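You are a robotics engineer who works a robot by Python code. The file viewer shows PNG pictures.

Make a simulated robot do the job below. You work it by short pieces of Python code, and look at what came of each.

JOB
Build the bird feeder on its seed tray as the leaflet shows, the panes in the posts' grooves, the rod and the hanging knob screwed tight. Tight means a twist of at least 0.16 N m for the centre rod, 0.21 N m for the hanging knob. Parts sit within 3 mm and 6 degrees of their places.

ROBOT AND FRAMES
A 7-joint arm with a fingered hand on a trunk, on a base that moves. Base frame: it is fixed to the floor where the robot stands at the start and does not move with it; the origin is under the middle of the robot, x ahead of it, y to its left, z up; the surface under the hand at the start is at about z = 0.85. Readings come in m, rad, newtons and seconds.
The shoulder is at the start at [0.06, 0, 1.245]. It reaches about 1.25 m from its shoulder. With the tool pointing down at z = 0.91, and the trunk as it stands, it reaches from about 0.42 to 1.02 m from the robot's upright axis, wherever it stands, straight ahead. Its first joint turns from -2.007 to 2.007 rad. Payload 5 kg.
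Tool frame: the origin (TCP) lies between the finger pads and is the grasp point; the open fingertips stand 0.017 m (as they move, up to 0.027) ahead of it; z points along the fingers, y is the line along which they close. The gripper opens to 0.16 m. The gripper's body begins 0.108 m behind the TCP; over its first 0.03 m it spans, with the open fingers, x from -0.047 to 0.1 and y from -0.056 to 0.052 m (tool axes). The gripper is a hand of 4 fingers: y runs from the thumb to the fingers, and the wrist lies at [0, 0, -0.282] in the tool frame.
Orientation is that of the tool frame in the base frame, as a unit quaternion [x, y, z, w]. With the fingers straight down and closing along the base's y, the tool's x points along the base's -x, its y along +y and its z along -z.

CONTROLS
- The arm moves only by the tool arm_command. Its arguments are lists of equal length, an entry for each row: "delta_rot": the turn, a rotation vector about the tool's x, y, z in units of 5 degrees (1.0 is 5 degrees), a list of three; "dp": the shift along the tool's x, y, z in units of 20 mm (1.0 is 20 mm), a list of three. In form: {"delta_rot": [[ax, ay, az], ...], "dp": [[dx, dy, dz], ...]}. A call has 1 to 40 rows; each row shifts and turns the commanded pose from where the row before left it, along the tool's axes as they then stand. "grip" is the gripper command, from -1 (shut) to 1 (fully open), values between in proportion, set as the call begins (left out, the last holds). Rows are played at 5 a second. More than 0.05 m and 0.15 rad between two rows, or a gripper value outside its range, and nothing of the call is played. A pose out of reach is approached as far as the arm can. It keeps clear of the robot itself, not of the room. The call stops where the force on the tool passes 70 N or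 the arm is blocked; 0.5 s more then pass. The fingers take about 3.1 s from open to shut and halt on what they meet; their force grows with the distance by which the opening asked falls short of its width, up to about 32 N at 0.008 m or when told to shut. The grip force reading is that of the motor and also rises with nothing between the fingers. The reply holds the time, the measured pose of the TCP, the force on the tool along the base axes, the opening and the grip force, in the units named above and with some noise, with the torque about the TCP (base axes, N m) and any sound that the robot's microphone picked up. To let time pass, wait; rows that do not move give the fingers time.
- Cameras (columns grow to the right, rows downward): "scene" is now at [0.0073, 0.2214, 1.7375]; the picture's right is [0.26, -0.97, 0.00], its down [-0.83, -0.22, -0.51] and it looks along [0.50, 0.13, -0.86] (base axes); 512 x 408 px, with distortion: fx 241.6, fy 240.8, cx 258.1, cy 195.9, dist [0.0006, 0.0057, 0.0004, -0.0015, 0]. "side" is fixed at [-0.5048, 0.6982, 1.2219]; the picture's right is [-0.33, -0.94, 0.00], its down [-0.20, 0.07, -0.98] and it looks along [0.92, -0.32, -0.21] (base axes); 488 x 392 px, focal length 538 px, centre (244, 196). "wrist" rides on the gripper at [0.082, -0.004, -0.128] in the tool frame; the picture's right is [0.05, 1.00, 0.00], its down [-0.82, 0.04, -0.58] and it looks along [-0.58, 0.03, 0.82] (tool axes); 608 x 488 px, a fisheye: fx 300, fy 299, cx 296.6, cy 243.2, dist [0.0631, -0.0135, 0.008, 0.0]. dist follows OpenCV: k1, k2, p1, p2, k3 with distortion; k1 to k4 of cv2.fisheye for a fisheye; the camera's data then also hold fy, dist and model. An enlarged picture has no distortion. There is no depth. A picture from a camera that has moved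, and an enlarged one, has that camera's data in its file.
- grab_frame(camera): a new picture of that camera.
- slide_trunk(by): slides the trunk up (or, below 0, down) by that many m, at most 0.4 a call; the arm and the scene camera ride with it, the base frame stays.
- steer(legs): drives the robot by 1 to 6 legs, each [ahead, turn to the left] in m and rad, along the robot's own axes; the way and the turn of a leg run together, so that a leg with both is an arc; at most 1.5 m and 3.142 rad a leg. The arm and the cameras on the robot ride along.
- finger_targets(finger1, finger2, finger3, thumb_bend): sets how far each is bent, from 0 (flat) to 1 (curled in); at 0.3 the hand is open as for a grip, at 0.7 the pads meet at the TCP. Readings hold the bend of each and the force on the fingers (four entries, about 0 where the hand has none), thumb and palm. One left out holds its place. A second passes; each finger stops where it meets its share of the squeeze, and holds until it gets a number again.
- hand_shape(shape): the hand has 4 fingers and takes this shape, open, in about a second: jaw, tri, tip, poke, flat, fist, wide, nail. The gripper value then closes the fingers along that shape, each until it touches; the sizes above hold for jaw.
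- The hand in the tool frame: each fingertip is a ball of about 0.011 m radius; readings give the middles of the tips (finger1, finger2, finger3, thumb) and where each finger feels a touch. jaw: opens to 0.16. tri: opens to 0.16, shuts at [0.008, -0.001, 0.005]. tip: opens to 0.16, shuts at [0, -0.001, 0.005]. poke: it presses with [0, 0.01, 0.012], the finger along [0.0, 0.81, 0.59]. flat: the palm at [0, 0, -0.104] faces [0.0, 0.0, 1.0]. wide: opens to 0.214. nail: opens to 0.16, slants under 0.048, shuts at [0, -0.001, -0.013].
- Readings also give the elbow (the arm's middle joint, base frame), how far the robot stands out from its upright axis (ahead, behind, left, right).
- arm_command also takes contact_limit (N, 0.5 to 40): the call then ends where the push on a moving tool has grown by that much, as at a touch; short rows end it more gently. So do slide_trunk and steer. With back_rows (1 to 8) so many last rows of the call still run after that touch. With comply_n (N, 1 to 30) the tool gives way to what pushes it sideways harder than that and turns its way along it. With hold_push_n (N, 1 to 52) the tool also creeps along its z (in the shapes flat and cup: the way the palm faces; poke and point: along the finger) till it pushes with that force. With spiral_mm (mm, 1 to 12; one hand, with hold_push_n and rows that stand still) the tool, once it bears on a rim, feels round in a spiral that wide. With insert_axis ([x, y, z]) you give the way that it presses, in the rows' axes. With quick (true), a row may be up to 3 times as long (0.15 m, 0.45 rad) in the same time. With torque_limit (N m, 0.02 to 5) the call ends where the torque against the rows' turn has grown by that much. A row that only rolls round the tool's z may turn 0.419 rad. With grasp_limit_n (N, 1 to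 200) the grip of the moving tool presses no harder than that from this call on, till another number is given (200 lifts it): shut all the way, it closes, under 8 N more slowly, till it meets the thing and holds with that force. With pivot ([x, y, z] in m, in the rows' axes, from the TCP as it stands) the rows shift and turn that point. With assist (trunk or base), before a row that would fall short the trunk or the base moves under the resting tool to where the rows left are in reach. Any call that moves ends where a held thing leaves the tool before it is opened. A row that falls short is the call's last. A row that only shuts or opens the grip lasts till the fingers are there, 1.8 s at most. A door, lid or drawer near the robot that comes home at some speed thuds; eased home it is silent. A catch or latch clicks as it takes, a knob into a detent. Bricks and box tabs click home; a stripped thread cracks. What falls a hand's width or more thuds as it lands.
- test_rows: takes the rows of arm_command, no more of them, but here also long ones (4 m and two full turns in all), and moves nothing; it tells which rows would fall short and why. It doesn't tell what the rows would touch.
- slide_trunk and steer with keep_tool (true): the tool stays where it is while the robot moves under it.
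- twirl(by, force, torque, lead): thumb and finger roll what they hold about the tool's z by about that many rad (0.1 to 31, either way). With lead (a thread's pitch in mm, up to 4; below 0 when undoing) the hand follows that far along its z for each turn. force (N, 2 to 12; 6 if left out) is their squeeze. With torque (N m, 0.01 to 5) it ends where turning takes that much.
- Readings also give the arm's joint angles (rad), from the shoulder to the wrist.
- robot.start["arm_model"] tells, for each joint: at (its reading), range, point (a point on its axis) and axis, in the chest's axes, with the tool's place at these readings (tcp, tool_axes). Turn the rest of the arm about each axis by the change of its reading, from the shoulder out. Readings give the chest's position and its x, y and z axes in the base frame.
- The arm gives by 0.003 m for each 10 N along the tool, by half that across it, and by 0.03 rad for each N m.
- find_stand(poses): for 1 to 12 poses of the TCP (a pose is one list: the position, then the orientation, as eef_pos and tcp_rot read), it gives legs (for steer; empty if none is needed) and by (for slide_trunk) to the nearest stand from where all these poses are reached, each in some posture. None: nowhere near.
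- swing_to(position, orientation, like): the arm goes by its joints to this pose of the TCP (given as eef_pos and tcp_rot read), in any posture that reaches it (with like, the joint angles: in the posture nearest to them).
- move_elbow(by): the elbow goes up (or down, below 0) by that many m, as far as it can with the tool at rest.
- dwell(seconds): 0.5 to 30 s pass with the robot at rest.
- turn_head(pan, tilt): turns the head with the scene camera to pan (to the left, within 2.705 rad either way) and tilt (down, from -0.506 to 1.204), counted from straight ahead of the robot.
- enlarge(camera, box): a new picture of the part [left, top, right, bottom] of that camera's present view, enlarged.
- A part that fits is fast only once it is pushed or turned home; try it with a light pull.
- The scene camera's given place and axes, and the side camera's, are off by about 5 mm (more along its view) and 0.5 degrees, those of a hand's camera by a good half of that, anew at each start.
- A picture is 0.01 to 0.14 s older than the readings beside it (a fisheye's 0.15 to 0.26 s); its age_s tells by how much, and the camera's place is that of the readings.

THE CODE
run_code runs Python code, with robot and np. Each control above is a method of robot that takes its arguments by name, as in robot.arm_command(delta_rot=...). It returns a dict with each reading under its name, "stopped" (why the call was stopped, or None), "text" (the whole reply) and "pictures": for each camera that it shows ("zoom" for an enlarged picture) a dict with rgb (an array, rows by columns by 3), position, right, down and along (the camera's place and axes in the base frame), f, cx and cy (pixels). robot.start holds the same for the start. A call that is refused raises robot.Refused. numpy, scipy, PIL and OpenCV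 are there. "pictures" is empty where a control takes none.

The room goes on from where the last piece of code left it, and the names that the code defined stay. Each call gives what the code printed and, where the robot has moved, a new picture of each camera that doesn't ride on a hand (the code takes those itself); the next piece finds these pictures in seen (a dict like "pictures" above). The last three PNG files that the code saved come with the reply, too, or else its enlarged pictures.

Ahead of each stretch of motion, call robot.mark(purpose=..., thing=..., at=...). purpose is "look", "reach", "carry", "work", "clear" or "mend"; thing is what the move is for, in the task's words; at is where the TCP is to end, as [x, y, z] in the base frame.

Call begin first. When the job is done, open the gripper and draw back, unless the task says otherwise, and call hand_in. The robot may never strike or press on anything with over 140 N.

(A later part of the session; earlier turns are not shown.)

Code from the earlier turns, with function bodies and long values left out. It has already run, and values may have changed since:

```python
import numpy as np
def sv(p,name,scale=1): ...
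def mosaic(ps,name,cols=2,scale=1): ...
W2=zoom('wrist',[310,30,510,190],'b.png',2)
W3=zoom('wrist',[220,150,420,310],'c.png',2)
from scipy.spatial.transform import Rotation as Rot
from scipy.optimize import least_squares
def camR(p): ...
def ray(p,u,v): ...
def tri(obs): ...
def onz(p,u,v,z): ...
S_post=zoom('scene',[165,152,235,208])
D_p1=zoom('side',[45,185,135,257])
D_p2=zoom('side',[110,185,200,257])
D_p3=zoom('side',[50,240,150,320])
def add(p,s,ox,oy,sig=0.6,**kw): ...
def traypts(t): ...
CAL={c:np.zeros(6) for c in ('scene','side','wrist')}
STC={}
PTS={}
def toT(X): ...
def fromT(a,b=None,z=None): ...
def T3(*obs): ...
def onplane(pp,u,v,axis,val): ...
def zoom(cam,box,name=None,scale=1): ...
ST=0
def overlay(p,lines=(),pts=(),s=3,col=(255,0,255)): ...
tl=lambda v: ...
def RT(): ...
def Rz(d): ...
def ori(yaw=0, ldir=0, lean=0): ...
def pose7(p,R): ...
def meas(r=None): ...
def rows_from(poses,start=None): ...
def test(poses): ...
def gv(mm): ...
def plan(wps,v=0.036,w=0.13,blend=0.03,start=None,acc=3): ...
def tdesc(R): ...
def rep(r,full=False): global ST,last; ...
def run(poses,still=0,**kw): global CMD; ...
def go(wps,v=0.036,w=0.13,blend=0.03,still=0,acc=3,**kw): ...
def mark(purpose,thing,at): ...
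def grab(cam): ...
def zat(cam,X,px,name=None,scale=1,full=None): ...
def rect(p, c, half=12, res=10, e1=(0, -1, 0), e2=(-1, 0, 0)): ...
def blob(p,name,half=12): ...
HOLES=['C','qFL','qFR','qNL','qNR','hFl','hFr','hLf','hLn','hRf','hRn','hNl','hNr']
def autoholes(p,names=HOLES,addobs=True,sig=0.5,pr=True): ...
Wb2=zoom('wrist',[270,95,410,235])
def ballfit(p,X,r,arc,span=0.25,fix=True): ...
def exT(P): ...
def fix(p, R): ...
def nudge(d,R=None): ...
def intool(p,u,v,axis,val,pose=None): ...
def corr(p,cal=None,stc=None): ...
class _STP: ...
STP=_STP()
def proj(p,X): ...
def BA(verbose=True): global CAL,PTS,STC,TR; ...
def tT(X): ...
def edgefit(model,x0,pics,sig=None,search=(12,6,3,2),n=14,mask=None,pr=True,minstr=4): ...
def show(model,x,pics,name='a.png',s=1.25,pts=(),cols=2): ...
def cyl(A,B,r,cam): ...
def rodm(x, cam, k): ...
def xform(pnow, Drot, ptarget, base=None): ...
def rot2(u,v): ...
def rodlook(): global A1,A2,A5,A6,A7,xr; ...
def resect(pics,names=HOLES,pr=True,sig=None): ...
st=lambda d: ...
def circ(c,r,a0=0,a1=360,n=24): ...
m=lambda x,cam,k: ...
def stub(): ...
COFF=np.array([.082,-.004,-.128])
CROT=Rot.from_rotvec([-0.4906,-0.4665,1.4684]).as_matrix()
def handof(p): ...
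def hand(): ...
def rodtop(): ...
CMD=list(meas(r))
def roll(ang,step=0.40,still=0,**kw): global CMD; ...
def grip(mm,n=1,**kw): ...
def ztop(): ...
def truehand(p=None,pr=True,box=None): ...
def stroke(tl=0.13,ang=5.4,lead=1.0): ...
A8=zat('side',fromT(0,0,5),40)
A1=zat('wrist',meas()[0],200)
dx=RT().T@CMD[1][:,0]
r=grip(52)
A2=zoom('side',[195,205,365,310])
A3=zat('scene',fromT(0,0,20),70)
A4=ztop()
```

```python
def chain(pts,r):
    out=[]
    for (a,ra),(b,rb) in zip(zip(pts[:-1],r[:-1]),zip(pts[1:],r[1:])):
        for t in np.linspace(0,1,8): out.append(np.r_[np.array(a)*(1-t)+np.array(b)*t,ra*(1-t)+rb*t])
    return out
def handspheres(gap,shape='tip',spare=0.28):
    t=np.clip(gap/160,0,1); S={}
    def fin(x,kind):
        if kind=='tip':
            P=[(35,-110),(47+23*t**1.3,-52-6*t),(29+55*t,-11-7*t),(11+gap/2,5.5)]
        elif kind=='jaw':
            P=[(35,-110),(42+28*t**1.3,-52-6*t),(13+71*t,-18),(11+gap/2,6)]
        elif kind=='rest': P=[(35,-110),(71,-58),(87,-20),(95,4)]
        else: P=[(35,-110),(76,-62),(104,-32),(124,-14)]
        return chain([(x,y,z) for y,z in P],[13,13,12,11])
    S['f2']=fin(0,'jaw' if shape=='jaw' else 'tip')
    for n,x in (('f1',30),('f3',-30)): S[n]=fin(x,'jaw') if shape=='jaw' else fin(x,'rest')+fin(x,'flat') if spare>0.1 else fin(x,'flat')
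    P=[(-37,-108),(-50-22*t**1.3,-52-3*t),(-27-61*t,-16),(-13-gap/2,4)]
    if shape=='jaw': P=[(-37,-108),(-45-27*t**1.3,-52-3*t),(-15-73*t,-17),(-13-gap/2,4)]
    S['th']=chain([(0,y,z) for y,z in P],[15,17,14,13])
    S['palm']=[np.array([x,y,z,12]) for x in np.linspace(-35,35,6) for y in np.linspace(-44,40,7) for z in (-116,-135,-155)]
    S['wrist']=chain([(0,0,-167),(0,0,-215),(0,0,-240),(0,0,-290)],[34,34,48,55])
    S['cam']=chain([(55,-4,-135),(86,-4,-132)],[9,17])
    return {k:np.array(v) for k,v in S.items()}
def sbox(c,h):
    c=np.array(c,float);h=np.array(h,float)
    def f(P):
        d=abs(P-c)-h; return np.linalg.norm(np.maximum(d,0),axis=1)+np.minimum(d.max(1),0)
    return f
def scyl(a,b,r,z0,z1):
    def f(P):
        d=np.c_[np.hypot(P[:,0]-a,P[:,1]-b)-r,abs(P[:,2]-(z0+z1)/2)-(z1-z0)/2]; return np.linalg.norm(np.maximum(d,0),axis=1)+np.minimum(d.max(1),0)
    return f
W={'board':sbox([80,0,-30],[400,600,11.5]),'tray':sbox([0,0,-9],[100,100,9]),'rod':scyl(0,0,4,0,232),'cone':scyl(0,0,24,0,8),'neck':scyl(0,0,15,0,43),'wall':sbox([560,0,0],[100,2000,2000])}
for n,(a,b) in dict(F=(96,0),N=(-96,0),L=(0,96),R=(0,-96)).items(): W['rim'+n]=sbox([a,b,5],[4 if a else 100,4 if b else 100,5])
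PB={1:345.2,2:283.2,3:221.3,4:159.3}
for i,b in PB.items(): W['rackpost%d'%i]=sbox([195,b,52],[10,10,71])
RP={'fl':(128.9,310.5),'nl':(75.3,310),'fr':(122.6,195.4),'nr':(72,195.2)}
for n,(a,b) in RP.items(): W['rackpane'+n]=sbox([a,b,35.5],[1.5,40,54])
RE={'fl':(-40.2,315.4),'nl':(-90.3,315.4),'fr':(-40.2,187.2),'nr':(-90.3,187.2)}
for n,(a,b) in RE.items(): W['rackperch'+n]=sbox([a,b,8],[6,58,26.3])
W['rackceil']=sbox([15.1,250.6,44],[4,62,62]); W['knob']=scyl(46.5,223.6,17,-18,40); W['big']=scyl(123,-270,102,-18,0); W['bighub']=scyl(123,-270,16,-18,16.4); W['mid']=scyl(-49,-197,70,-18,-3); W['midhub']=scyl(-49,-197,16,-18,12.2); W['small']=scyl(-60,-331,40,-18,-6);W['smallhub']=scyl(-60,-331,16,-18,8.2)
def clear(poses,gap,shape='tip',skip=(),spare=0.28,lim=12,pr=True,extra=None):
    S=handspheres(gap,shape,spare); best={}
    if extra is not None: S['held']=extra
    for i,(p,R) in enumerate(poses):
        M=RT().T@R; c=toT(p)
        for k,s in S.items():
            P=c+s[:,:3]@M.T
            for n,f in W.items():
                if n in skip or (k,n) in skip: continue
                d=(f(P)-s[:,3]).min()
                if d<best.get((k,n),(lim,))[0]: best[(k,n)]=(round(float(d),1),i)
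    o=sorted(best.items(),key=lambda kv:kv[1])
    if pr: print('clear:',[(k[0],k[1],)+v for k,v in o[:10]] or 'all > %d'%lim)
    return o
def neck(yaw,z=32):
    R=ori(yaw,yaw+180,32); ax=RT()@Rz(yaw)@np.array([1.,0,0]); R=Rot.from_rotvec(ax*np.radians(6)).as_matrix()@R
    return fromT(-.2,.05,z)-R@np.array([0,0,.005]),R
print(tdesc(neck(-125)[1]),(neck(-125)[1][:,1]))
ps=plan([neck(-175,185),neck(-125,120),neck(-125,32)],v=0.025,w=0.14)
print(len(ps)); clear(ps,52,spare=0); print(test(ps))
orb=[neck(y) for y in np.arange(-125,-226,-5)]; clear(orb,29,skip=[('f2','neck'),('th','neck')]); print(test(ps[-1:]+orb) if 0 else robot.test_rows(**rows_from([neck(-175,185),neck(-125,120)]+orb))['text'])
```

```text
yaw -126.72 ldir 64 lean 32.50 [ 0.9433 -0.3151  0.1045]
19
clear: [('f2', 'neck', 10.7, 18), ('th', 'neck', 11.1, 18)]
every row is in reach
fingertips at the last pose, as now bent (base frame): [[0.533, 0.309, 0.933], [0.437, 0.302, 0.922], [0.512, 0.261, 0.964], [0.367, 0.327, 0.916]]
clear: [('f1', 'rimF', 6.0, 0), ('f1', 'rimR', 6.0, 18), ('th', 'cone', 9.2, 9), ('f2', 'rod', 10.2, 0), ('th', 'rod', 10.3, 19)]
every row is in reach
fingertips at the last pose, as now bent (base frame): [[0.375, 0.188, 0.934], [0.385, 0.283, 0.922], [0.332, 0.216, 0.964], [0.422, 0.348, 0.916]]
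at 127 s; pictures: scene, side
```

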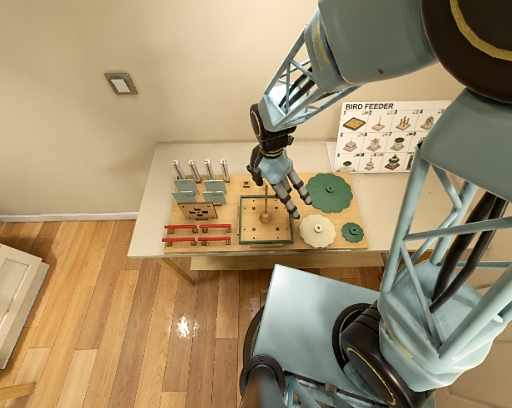

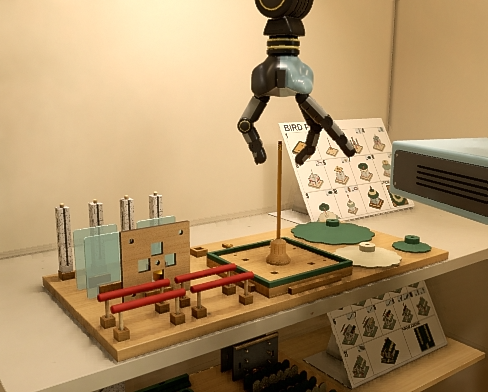

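```python
CMD[0]=CMD[0]+np.array([1.1,.1,-.6])/1000@RT().T
mark('reach','centre rod',neck(-125)[0])
r=go([neck(-175,185),neck(-125,120),neck(-125,32)],v=0.025,w=0.14,still=1)
# the tray has turned a little: keep its pose apart from the fixed frame
TRAY=np.zeros(3)  # da, db, dyaw(deg)
BASEH={k:toT(PTS[k]) for k in HOLES}
def settray(da,db,dy):
    TRAY[:]=da,db,dy
    for k in HOLES: PTS[k]=fromT(Rz(dy)@BASEH[k]+[da,db,0])
def fittray(pics,pr=True):
    A=[];B=[]
    for p in pics:
        for n in HOLES:
            b=blob(p,n)
            if b is None: continue
            want=12.7 if n[0]=='q' else 8.7 if n=='C' else 6.8
            if max(abs(b[2][0]-want),abs(b[2][1]-want))<0.5: A.append(BASEH[n]); B.append(toT(PTS[n])+b[1])
    A=np.array(A);B=np.array(B)
    if len(A)<2: print('tray: too few'); return
    s=least_squares(lambda x:(A@Rz(x[2]).T+[x[0],x[1],0]-B)[:,:2].ravel(),TRAY,loss='soft_l1',f_scale=.2); settray(*s.x)
    if pr: print('tray',s.x.round(2),len(A),'rms %.2f'%np.sqrt(np.mean(s.fun**2)))
STC[('scene',A3['st'])]=STC[('scene',15)]; fittray([A3])
P,R,p,ob=truehand()
A2=zat('side',fromT(0,0,40),110); mosaic([p,A2],'a.png',scale=1.4)
```

```text
t 131.0 T [-0.5  1.  37.2] yaw -126.63 ldir 65 lean 32.37 | err mm [-1.5 -1.4  1. ] F [-0.2 -0.4  0.4] M [-0.01 -0.02 -0.04] gap 53.0 gf 0.1 
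   > joints allow a turn about the tool's z of: [2.443, -5.236]
tray [-0.27 -0.08 -0.36] 12 rms 0.04
resect ('wrist', 36) ['qFL', 'qFR', 'qNL', 'hRf'] [ 0.02 -1.43  1.36] [ 0.06  0.1  -0.49] rms px 0.27
  true hand [-0.64  1.36 38.79] yaw -126.63 ldir 64 lean 32.51 | cam-read [-0.66  2.79 37.44] | cmd [ 0.96  2.47 36.22] yaw -126.72 ldir 64 lean 32.50
at 131 s; pictures: scene, side, a.png
```

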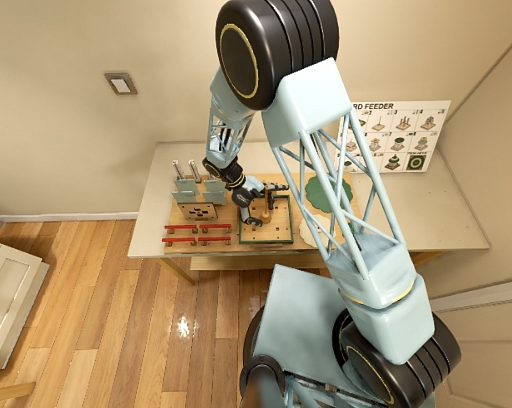

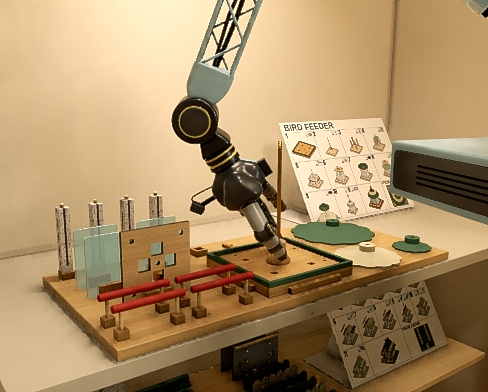

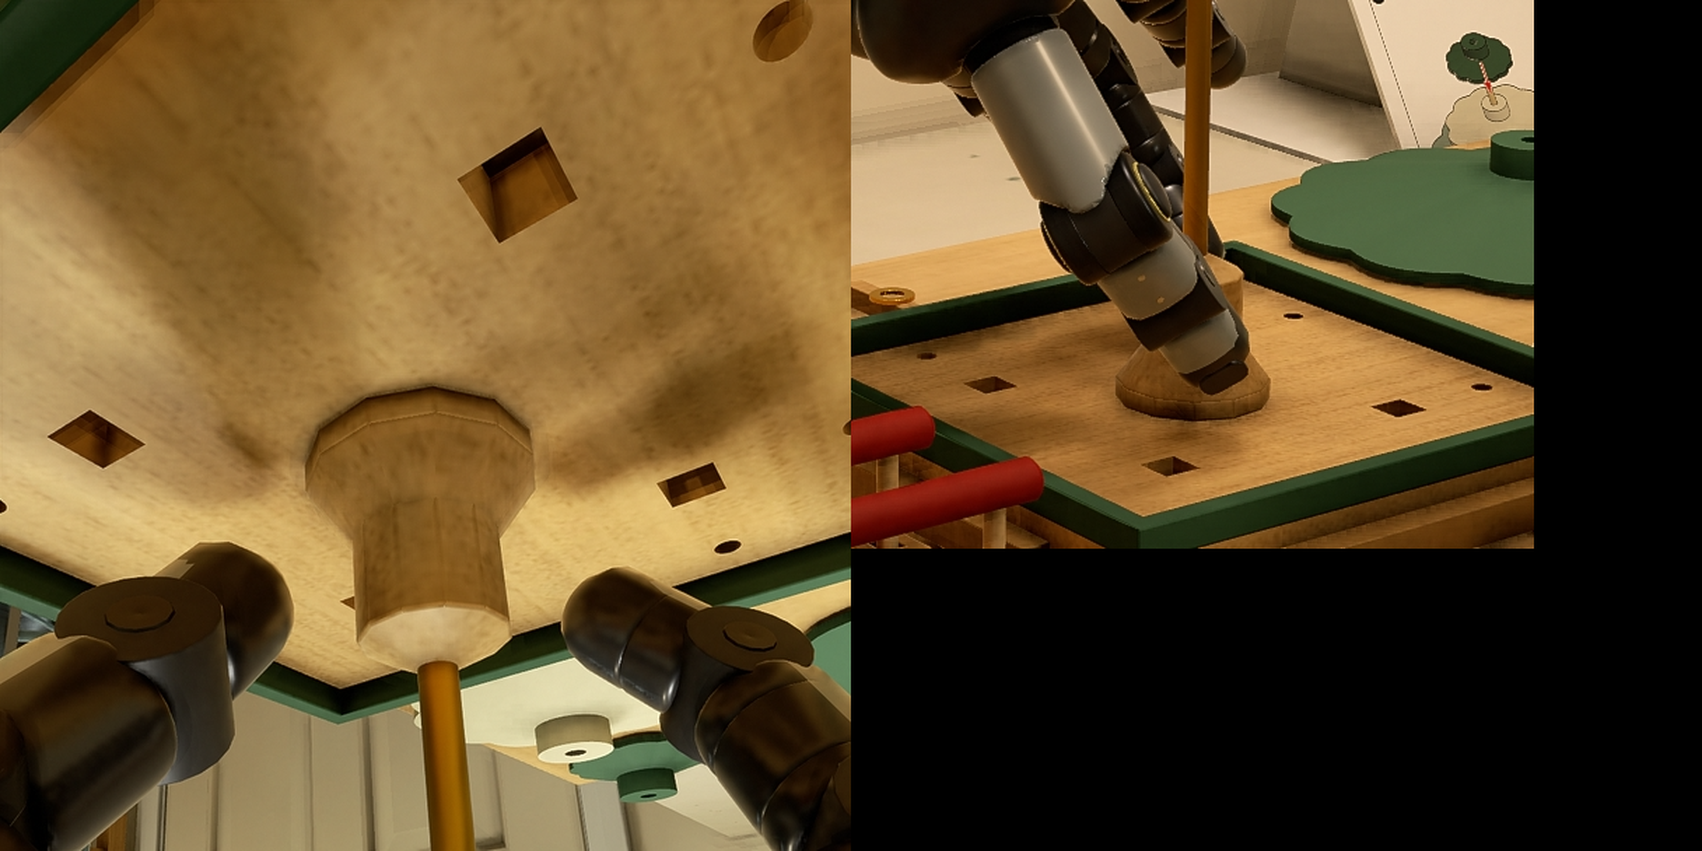

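```python
r=run([nudge([1.3,.9,-1.8])],still=1,grip=gv(40))
r=grip(0)
print(r['text'])
P,R,p,ob=truehand()
A2=zat('side',fromT(0,0,40),110); mosaic([p,A2],'a.png',scale=1.4)
```

```text
t 131.9 T [-0.5  1.9 35.2] yaw -126.63 ldir 65 lean 32.37 | err mm [-2.7 -1.5  0.8] F [ 1.2 -0.3 -0.6] M [-0.01 -0.01 -0.02] gap 39.9 gf 0.1 
   > joints allow a turn about the tool's z of: [2.443, -5.236]
t 134.1 T [-0.1  1.9 34.7] yaw -126.63 ldir 65 lean 32.37 | err mm [-2.3 -1.4  0.3] F [-2.2 -2.2  0. ] M [-0.03 -0.    0.02] gap 25.2 gf 31.9 
   > mean force: [-0.43, -0.6, 0.19]
   > touch: [-, [0.0006, 0.0146, 0.0048], -, [-0.0002, -0.0151, 0.0056]]
   > joints allow a turn about the tool's z of: [2.443, -5.236]
t: 134.1
eef_pos: [0.4034, 0.3173, 0.9213]
tcp_rot: [0.787, 0.55, -0.193, 0.201]
force: [-1.5, -2.7, 0.0]
mean force: [-0.43, -0.6, 0.19]
moment: [-0.03, -0.01, 0.02]
finger_gap: 0.0252
gripper_force: 31.9
shape: tip
bend: [0.23, 0.64, 0.16, 0.64]
finger forces: [0.0, 29.0, 0.1, 0.0, 29.1, 0.0]
fingertips: [[0.0301, 0.0995, 0.0033], [-0.0004, 0.0225, 0.0058], [-0.0305, 0.1071, -0.0014], [0.0001, -0.024, 0.0031]]
touch: [-, [0.0006, 0.0146, 0.0048], -, [-0.0002, -0.0151, 0.0056]]
joint angles: [-0.853, 0.778, 0.061, 1.979, -0.384, 0.932, 1.578]
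elbow: [0.3076, 0.2885, 1.5717]
joints allow a turn about the tool's z of: [2.443, -5.236]
trunk travel left (down, up): [-0.6, 0.39]
robot x, y, heading: [0.0017, -0.0008, -0.001]
stands out: [0.522, 0.31, 0.53, 0.35]
chest position: [0.001, 0.001, 1.2448]
chest axes: [[1.0, 0.0, -0.0002], [0.0, 1.0, -0.0003], [0.0002, 0.0003, 1.0]]
head pan, tilt: [0.26, 1.031]
resect ('wrist', 38) ['qFL', 'qFR', 'qNL', 'hRf'] [-0.28 -0.51 -0.51] [ 0.21  0.16 -0.32] rms px 0.23
  true hand [ 0.06  1.82 35.1 ] yaw -126.70 ldir 64 lean 32.41 | cam-read [ 0.34  2.33 35.61] | cmd [ 2.26  3.37 34.42] yaw -126.72 ldir 64 lean 32.50
at 134 s; pictures: scene, side, a.png
```

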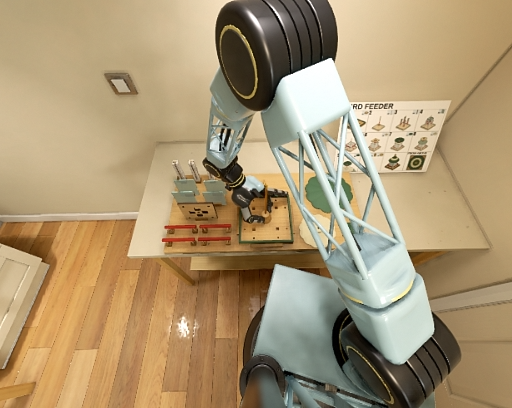

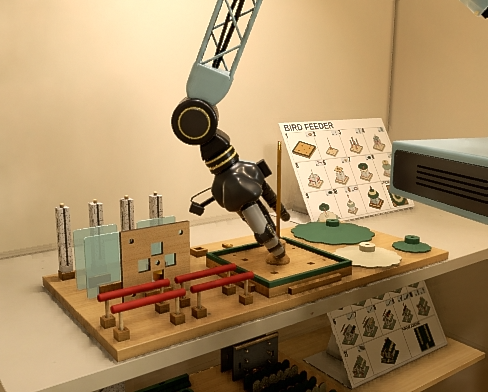

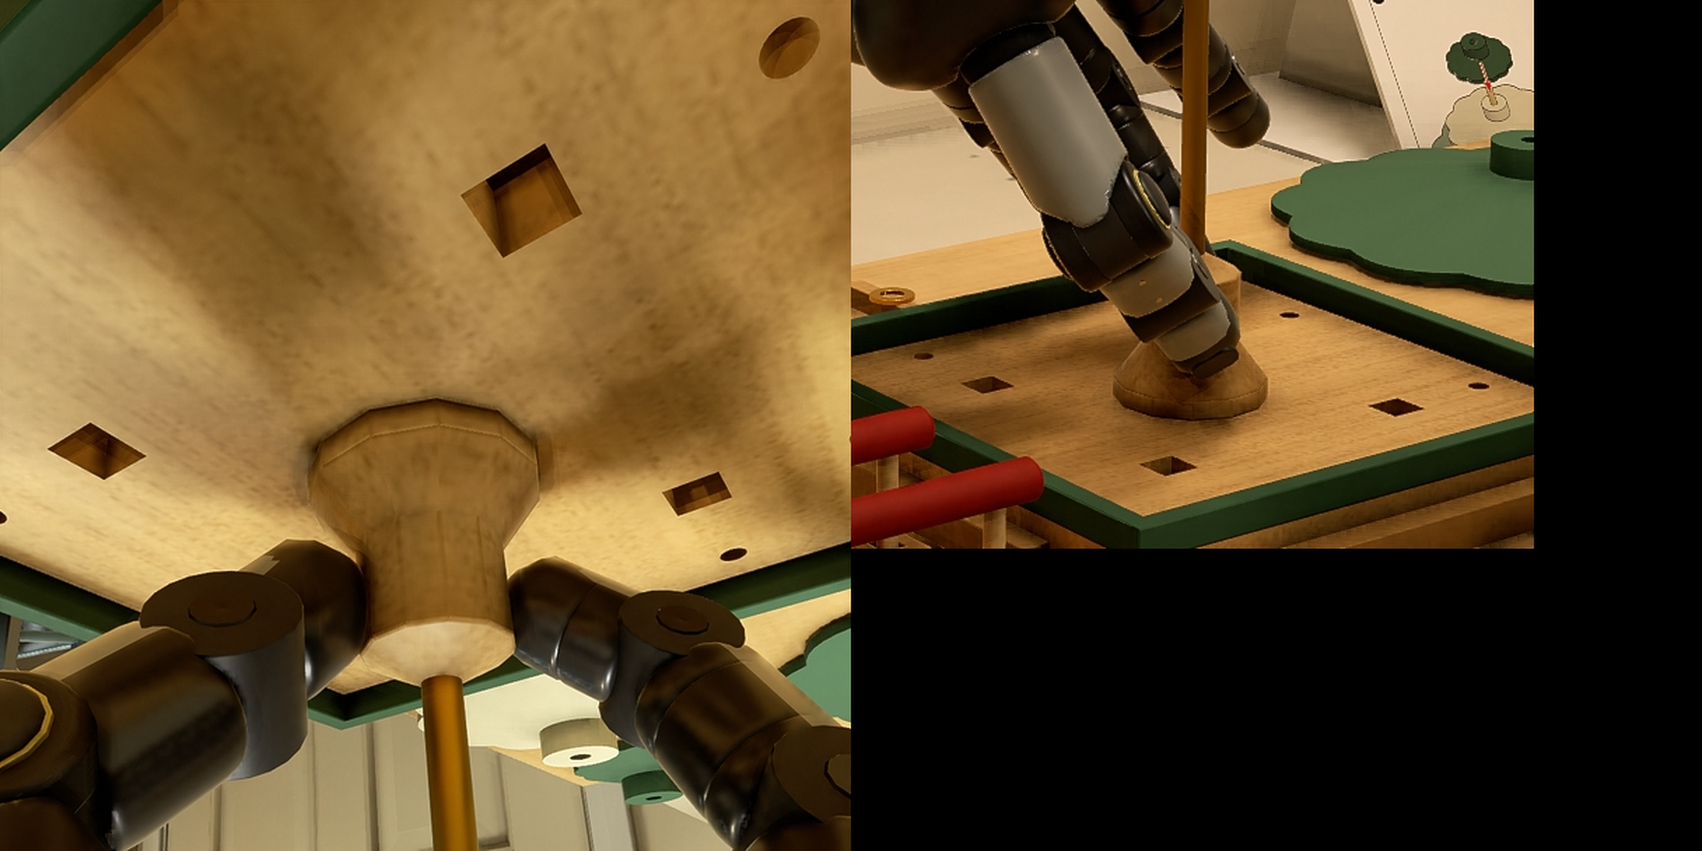

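```python
def orbit(deg,step=2.3,piv=(0,0,.005),still=0,dz=0,**kw):
    p0,R0=CMD[0].copy(),CMD[1].copy(); c=p0+R0@np.array(piv); n=int(np.ceil(abs(deg)/step)); ps=[]
    for i in range(1,n+1):
        D=Rz(deg*i/n); ps.append((c+D@(p0-c)+[0,0,dz*i/n/1000],D@R0))
    return run(ps,still=still,**kw)
mark('work','centre rod',neck(-200)[0])
r=orbit(-88,torque_limit=0.22)
print(r['text'])
```

```text
t 136.8 T [ 0.3  1.7 35.2] yaw -137.63 ldir 53 lean 32.70 | err mm [0. 0. 0.] F [ 0.1 -0.8  0.3] M [-0.03  0.03  0.12] gap 25.2 gf 31.8 STOP: stopped in row 6: the torque grew by the amount asked; the commanded pose is now the measured one
   > touch: [-, [-0.0006, 0.0144, 0.0044], -, [0.0008, -0.0151, 0.0055]]
   > joints allow a turn about the tool's z of: [2.443, -5.411]
   > stopped in row 6: the torque grew by the amount asked; the commanded pose is now the measured one
t: 136.8
eef_pos: [0.4038, 0.3172, 0.9218]
tcp_rot: [0.836, 0.472, -0.215, 0.182]
force: [0.3, -0.7, 0.3]
moment: [-0.04, 0.02, 0.12]
finger_gap: 0.0252
gripper_force: 31.8
shape: tip
bend: [0.26, 0.65, 0.15, 0.64]
finger forces: [0.0, 30.1, 0.0, 0.0, 29.6, 0.0]
fingertips: [[0.03, 0.0962, 0.0037], [-0.0004, 0.0225, 0.0058], [-0.0307, 0.1078, -0.001], [0.0001, -0.024, 0.0031]]
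touch: [-, [-0.0006, 0.0144, 0.0044], -, [0.0008, -0.0151, 0.0055]]
joint angles: [-0.813, 0.792, 0.056, 1.944, -0.278, 0.967, 1.632]
elbow: [0.3219, 0.2804, 1.5649]
joints allow a turn about the tool's z of: [2.443, -5.411]
trunk travel left (down, up): [-0.6, 0.39]
robot x, y, heading: [0.0017, -0.0008, -0.001]
stands out: [0.52, 0.31, 0.526, 0.35]
chest position: [0.0009, 0.0008, 1.2449]
chest axes: [[1.0, 0.0, -0.0001], [0.0, 1.0, -0.0002], [0.0001, 0.0002, 1.0]]
head pan, tilt: [0.26, 1.031]
stopped in row 6: the torque grew by the amount asked; the commanded pose is now the measured one
at 137 s; pictures: scene, side
```

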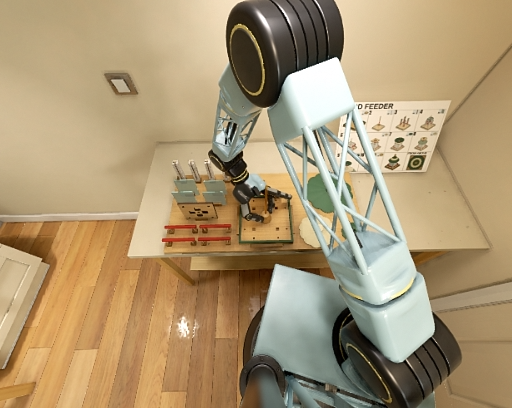

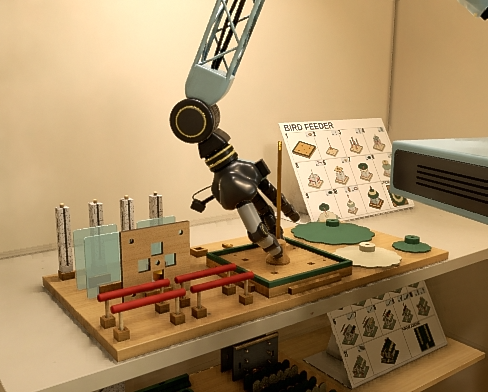

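```python
K0=zat('side',fromT(0,0,15),40)
for i in range(4):
    r=orbit(-2,step=1,still=1)
    if r['moment'][2]>=0.23: break
r=rep(robot.dwell(seconds=0.5))
K1=zat('side',fromT(0,0,15),40); mosaic([K0,K1],'a.png',scale=1.5)
```

```text
t 137.9 T [ 0.3  1.5 35.2] yaw -139.23 ldir 52 lean 32.77 | err mm [-0.  -0.2  0. ] F [ 0.7  0.7 -0.1] M [0.04 0.04 0.24] gap 25.2 gf 31.5 
   > touch: [-, [-0.0001, 0.0149, 0.005], -, [-0.0001, -0.0144, 0.0043]]
   > joints allow a turn about the tool's z of: [2.618, -5.411]
t 138.4 T [ 0.3  1.5 35.2] yaw -139.23 ldir 52 lean 32.77 | err mm [-0.  -0.2  0. ] F [0.9 0.9 0.2] M [-0.    0.03  0.21] gap 25.2 gf 31.6 
   > mean force: [-0.01, 0.96, 0.46]
   > touch: [-, [0.0001, 0.0143, 0.0051], -, [0.0004, -0.0154, 0.0041]]
at 138 s; pictures: scene, side, a.png
```

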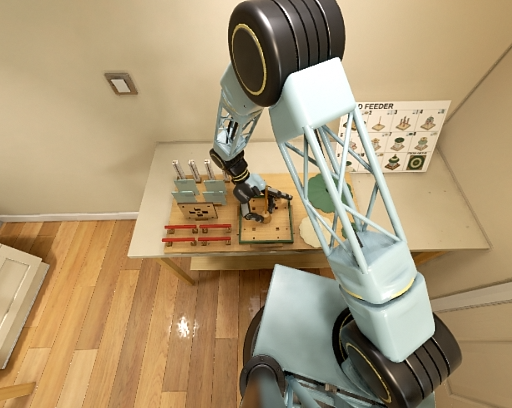

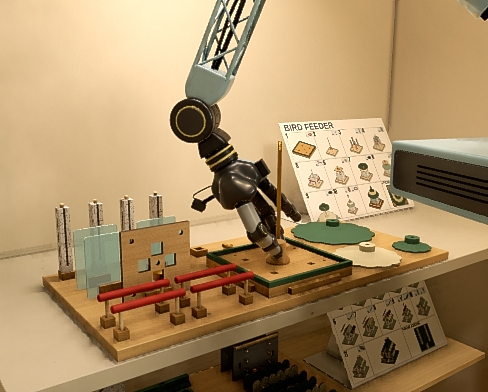

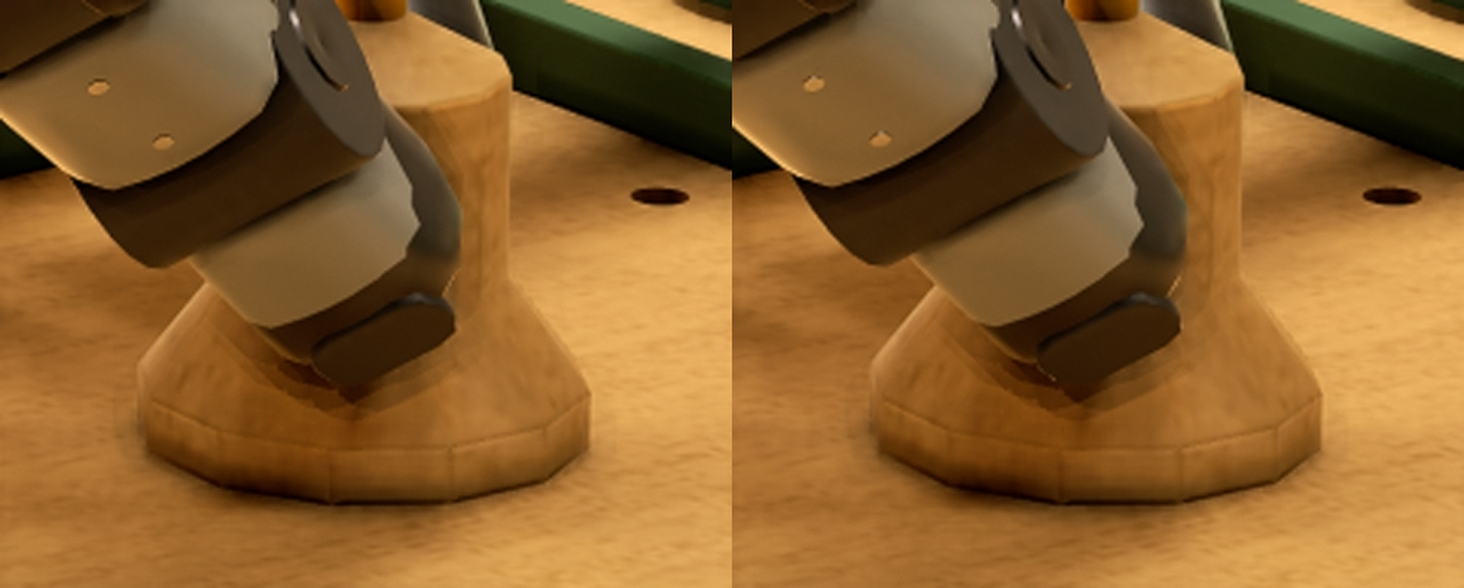

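```python
def pin(c,yaw,ldir=0,lean=0,width=20,dz=2.4,off=(0,-.3,4.6)):
    al=np.arctan2(dz,width+20); R=ori(yaw,ldir,lean)@Rot.from_rotvec([-al,0,0]).as_matrix()
    return fromT(*c)-R@np.array(off)/1000,R
def sync(P,R=None):
    CMD[0]=P.copy()
    if R is not None: CMD[1]=R.copy()
P,R,p,ob=truehand()
# refine the rack posts from the stored pictures
def postm(x,cam,k,z0=None,z1=None):
    # x: a,b,z of shoulder centre, tilt a, tilt b (deg), yaw
    M=rot2([0,0,1],[np.tan(np.radians(x[3])),np.tan(np.radians(x[4])),1])@Rz(x[5]); c=np.array(x[:3]); lc=(cam-c)@M; S=[]
    f=lambda *v:c+M@np.array(v,float); h=10
    vis={(1,0):lc[0]>h,(-1,0):lc[0]<-h,(0,1):lc[1]>h,(0,-1):lc[1]<-h}
    for sa in (1,-1):
        for sb in (1,-1):
            n=vis[(sa,0)]+vis[(0,sb)]
            if n==1:
                for za,zb in PZ: S.append((f(sa*h,sb*h,za),f(sa*h,sb*h,zb)))
    for (sa,sb),v in vis.items():
        e=lambda t,z,hh=h:f(sa*hh+sb*t,sb*hh+sa*t,z)
        if v and PBOT: S.append((e(-9,0),e(9,0)))
        if not v and PTOP: S.append((e(-9,120),e(9,120)))
    return S
PZ=[(15,60),(60,118)];PBOT=False;PTOP=True
RPOST={}
for i,pics in ((4,[W3,Wb2,S_post,D_p2]),(3,[W3,S_post,D_p1,D_p2]),(2,[S_post,D_p1,W2]),(1,[S_post,D_p1,D_p3])):
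    RPOST[i]=edgefit(postm,[195,PB[i],-4.5,0,0,0],pics,sig=[2,2,2,.2,.2,1],search=(4,3,2))
show(postm,RPOST[4],[W3,Wb2,S_post,D_p2])
```

```text
resect ('wrist', 41) ['qFL', 'qFR', 'qNL', 'hRf', 'hNl'] [-0.43  0.06 -0.3 ] [ 0.43  0.52 -0.69] rms px 0.36
  true hand [ 0.43  1.46 34.92] yaw -139.22 ldir 51 lean 32.70 | cam-read [ 0.86  1.41 35.23] | cmd [ 0.38  1.66 35.21] yaw -139.63 ldir 51 lean 32.70
fit [195.19 159.08  -4.35  -0.12  -0.17   1.12] sd [0.23 0.16 0.1  0.14 0.1  0.26] n [110, 103, 80, 66] med px 0.45
fit [194.94 220.86  -4.29  -0.04  -0.03   0.22] sd [0.18 0.09 0.06 0.12 0.06 0.28] n [109, 108, 82, 84] med px 0.28
fit [194.72 282.81  -4.45   0.12  -0.06  -1.14] sd [0.23 0.11 0.1  0.16 0.08 0.35] n [110, 82, 76] med px 0.29
fit [194.76 344.63  -4.38   0.13  -0.    -0.99] sd [0.28 0.1  0.09 0.19 0.08 0.3 ] n [107, 89, 36] med px 0.23
at 138 s; pictures: a.png
```

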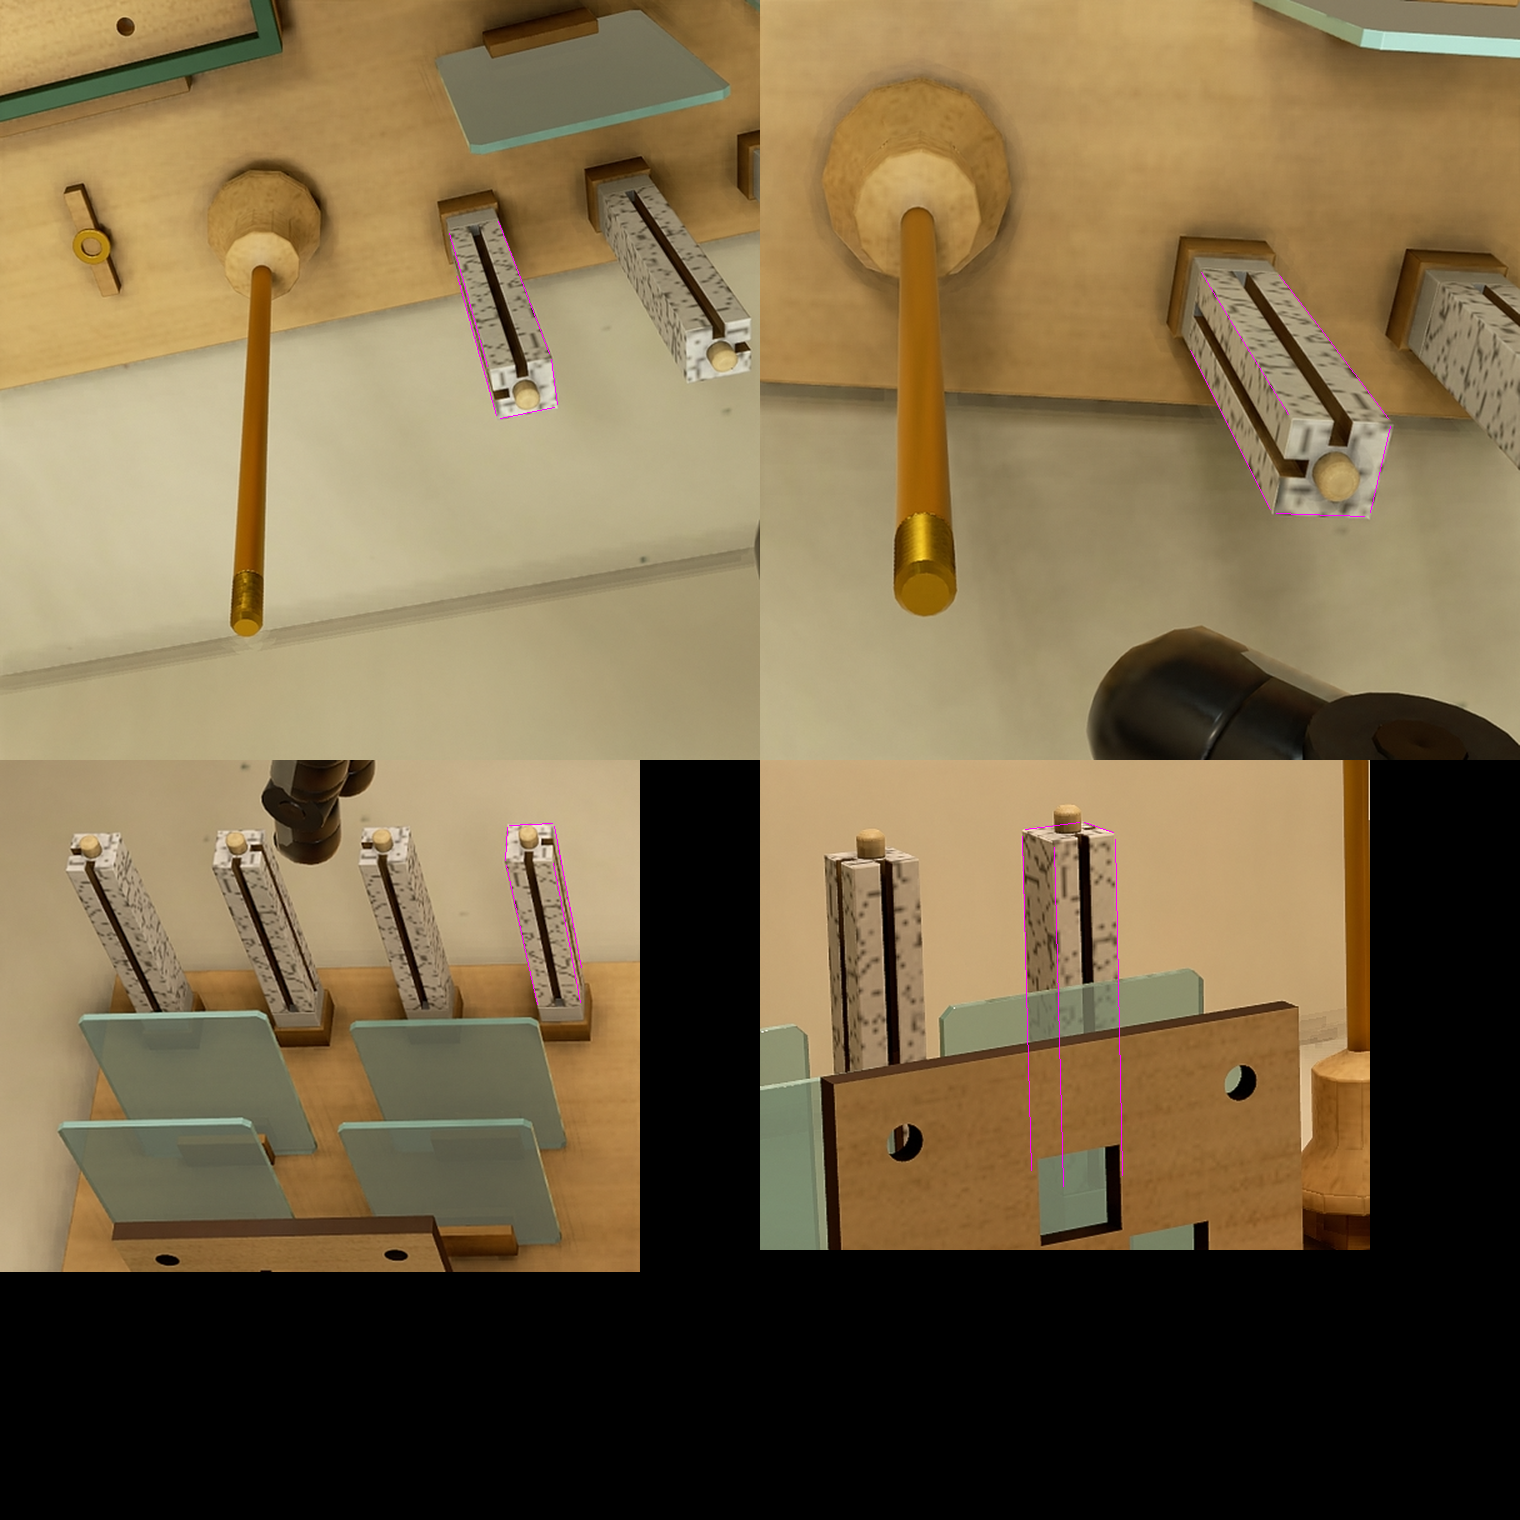

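```python
mark('clear','centre rod',CMD[0]-CMD[1][:,2]*0.06)
back=(CMD[0]-CMD[1][:,2]*0.07,CMD[1].copy())
hov=pin([195,159.1,130],-90,90,10)
ps=[tuple(CMD)]*2+plan([back,pin([110,100,150],-110,70,20),pin([190,155,150],-90,90,10),hov],v=0.03)
print(len(ps)); clear(ps,44,spare=0); print(test(ps)[:60])
r=run(ps[:6]+[],grip=gv(44)) if 0 else None
```

```text
15
clear: [('f2', 'neck', 5.7, 2), ('th', 'neck', 7.5, 1), ('th', 'cone', 10.3, 0)]
every row is in reach
fingertips at the last pose, as now be
at 138 s; pictures: scene, side
```

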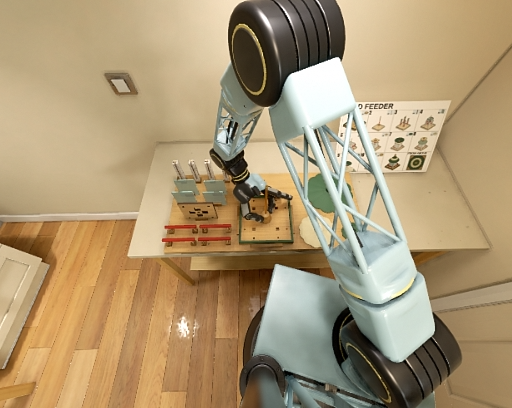

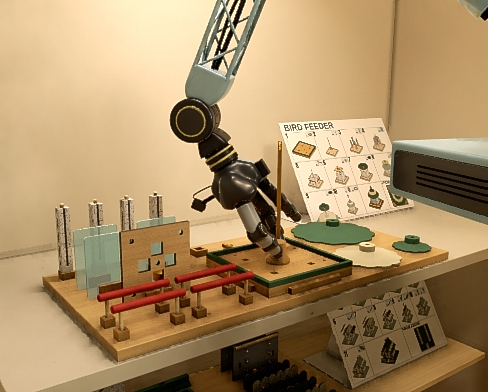

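```python
r=grip(44)
mark('reach','post',pin([195,159.1,100.6],-90,90,10)[0])
r=run(ps[2:],still=2)
print(r['fingertips'])
def look(X,ww=150,sw=40,dw=90):
    return zat('wrist',tT(X),ww),zat('scene',tT(X),sw),zat('side',tT(X),dw)
STC_SC=STC[('scene',15)].copy()
def zoom(cam,box,name=None,scale=1):
    p=robot.enlarge(camera=cam,box=[int(round(b)) for b in box])['pictures']['zoom']; p['cam']=cam; p['st']=ST
    if cam=='scene': STC.setdefault(('scene',ST),STC_SC)
    if name: sv(p,name,scale)
    return p
L=look([195,159,80],ww=220)
show(postm,RPOST[4],L)
Z=zat('scene',fromT(0,0,0),70); print(Z['position']); fittray([Z])
```

```text
t 139.9 T [ 0.   1.2 33.4] yaw -139.76 ldir 51 lean 32.77 | err mm [-0.3 -0.5 -1.8] F [ 0.2 -0.1  0. ] M [-0.01  0.   -0.01] gap 43.3 gf 0.1 
   > mean force: [-0.02, 0.97, 0.8]
   > joints allow a turn about the tool's z of: [2.618, -5.411]
t 143.2 T [194.4 158.  133.8] yaw -90.20 ldir 109 lean 10.38 | err mm [-0.7 -1.9 -0.7] F [-0.7 -0.1 -0.2] M [0.04 0.02 0.01] gap 43.2 gf 0.0 
   > mean force: [0.8, 0.25, 0.01]
   > joints allow a turn about the tool's z of: [3.142, -4.363]
[[0.0295, 0.1217, -0.0137], [0.0006, 0.0322, 0.0077], [-0.03, 0.1253, -0.0142], [0.0005, -0.0352, 0.0047]]
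[0.0074 0.2215 1.7375]
tray [-0.01  0.3  -0.32] 12 rms 0.06
at 143 s; pictures: scene, side, a.png
```

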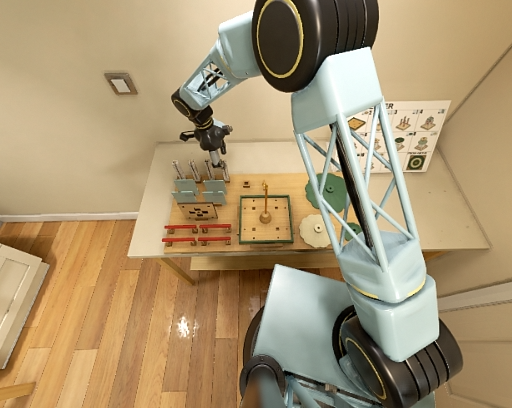

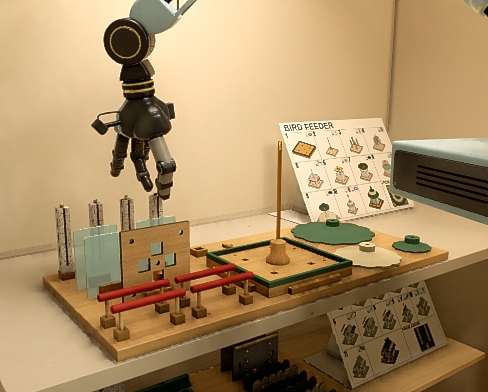

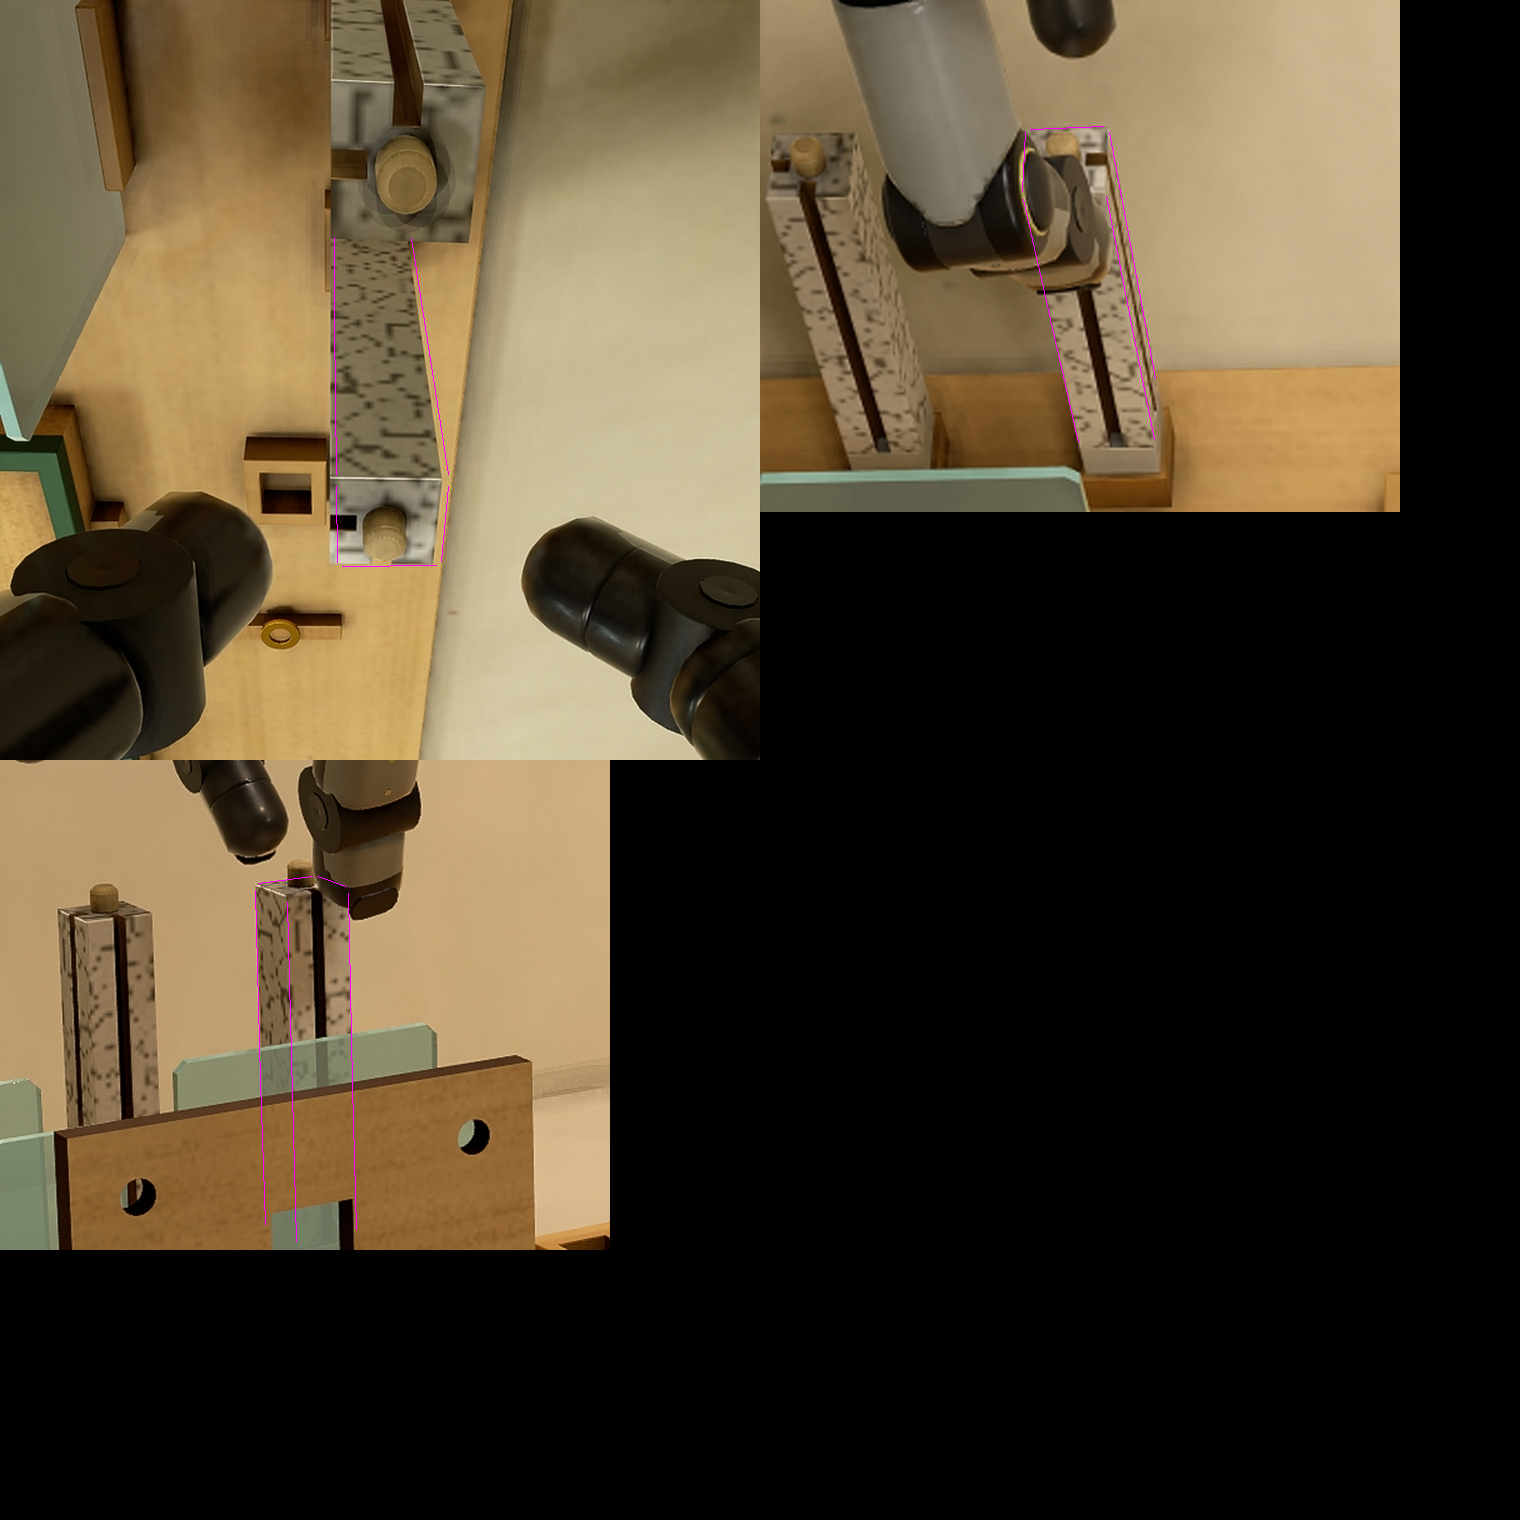

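```python
def edgeresect(segs,pics,sig=(1,1,1,1.2,1.2,1.2),search=(10,5,3,2),pr=True):
    key=('wrist',pics[0]['st']); STC.pop(key,None); piv=toT(STP[key[1]])
    def m(x,cam,k):
        D=Rot.from_rotvec(-np.array(x[3:])/1000).as_matrix()
        return [tuple(piv+D@(np.array(q)-piv-x[:3]) for q in s) for s in segs(cam)]
    x=edgefit(m,np.zeros(6),pics,sig=np.array(sig),search=search,pr=pr)
    STC[key]=np.r_[RT()@x[:3]/1000,RT()@x[3:]/1000]; return x
def handnow(pr=True):
    f=grab('wrist'); q=corr(f); c=CAL['wrist']
    R2=camR(q)@Rot.from_rotvec(c[3:]).as_matrix().T; pos=q['position']-R2@c[:3]; R=R2@CROT.T; P=pos-R@COFF
    if pr: print('  true hand',toT(P).round(2),tdesc(R),'| cam-read',toT(handof(f)[0]).round(2),'| cmd',toT(CMD[0]).round(2),tdesc(CMD[1]))
    return P,R
def postsegs(x,cam):
    M=rot2([0,0,1],[np.tan(np.radians(x[3])),np.tan(np.radians(x[4])),1])@Rz(x[5]); c=np.array(x[:3]); f=lambda *v:c+M@np.array(v,float)
    top=[(f(sa*10+sb*-9,sb*10+sa*-9,120),f(sa*10+sb*9,sb*10+sa*9,120)) for sa,sb in ((1,0),(-1,0),(0,1),(0,-1))]
    return top+[s for s in postm(x,cam,0) if abs(s[0][2]-s[1][2])>10]
segs=lambda cam: postsegs(RPOST[4],cam)[:4]+[s for s in postsegs(RPOST[4],cam)[4:] if s[0][2]>40]+postsegs(RPOST[3],cam)
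edgeresect(segs,[L[0]]); P,R=handnow()
show(lambda x,cam,k:segs(cam),[0],[L[0]],s=1.5)
```

```text
fit [ 1.3   0.25  0.94 -0.19  3.38  0.92] sd [0.06 0.07 0.15 1.16 0.9  0.86] n [183] med px 0.23
  true hand [196.92 158.44 133.6 ] yaw -90.07 ldir 108 lean 10.49 | cam-read [195.63 158.19 132.66] | cmd [195.02 159.9  134.54] yaw -89.70 ldir 109 lean 10.57
at 143 s; pictures: a.png
```

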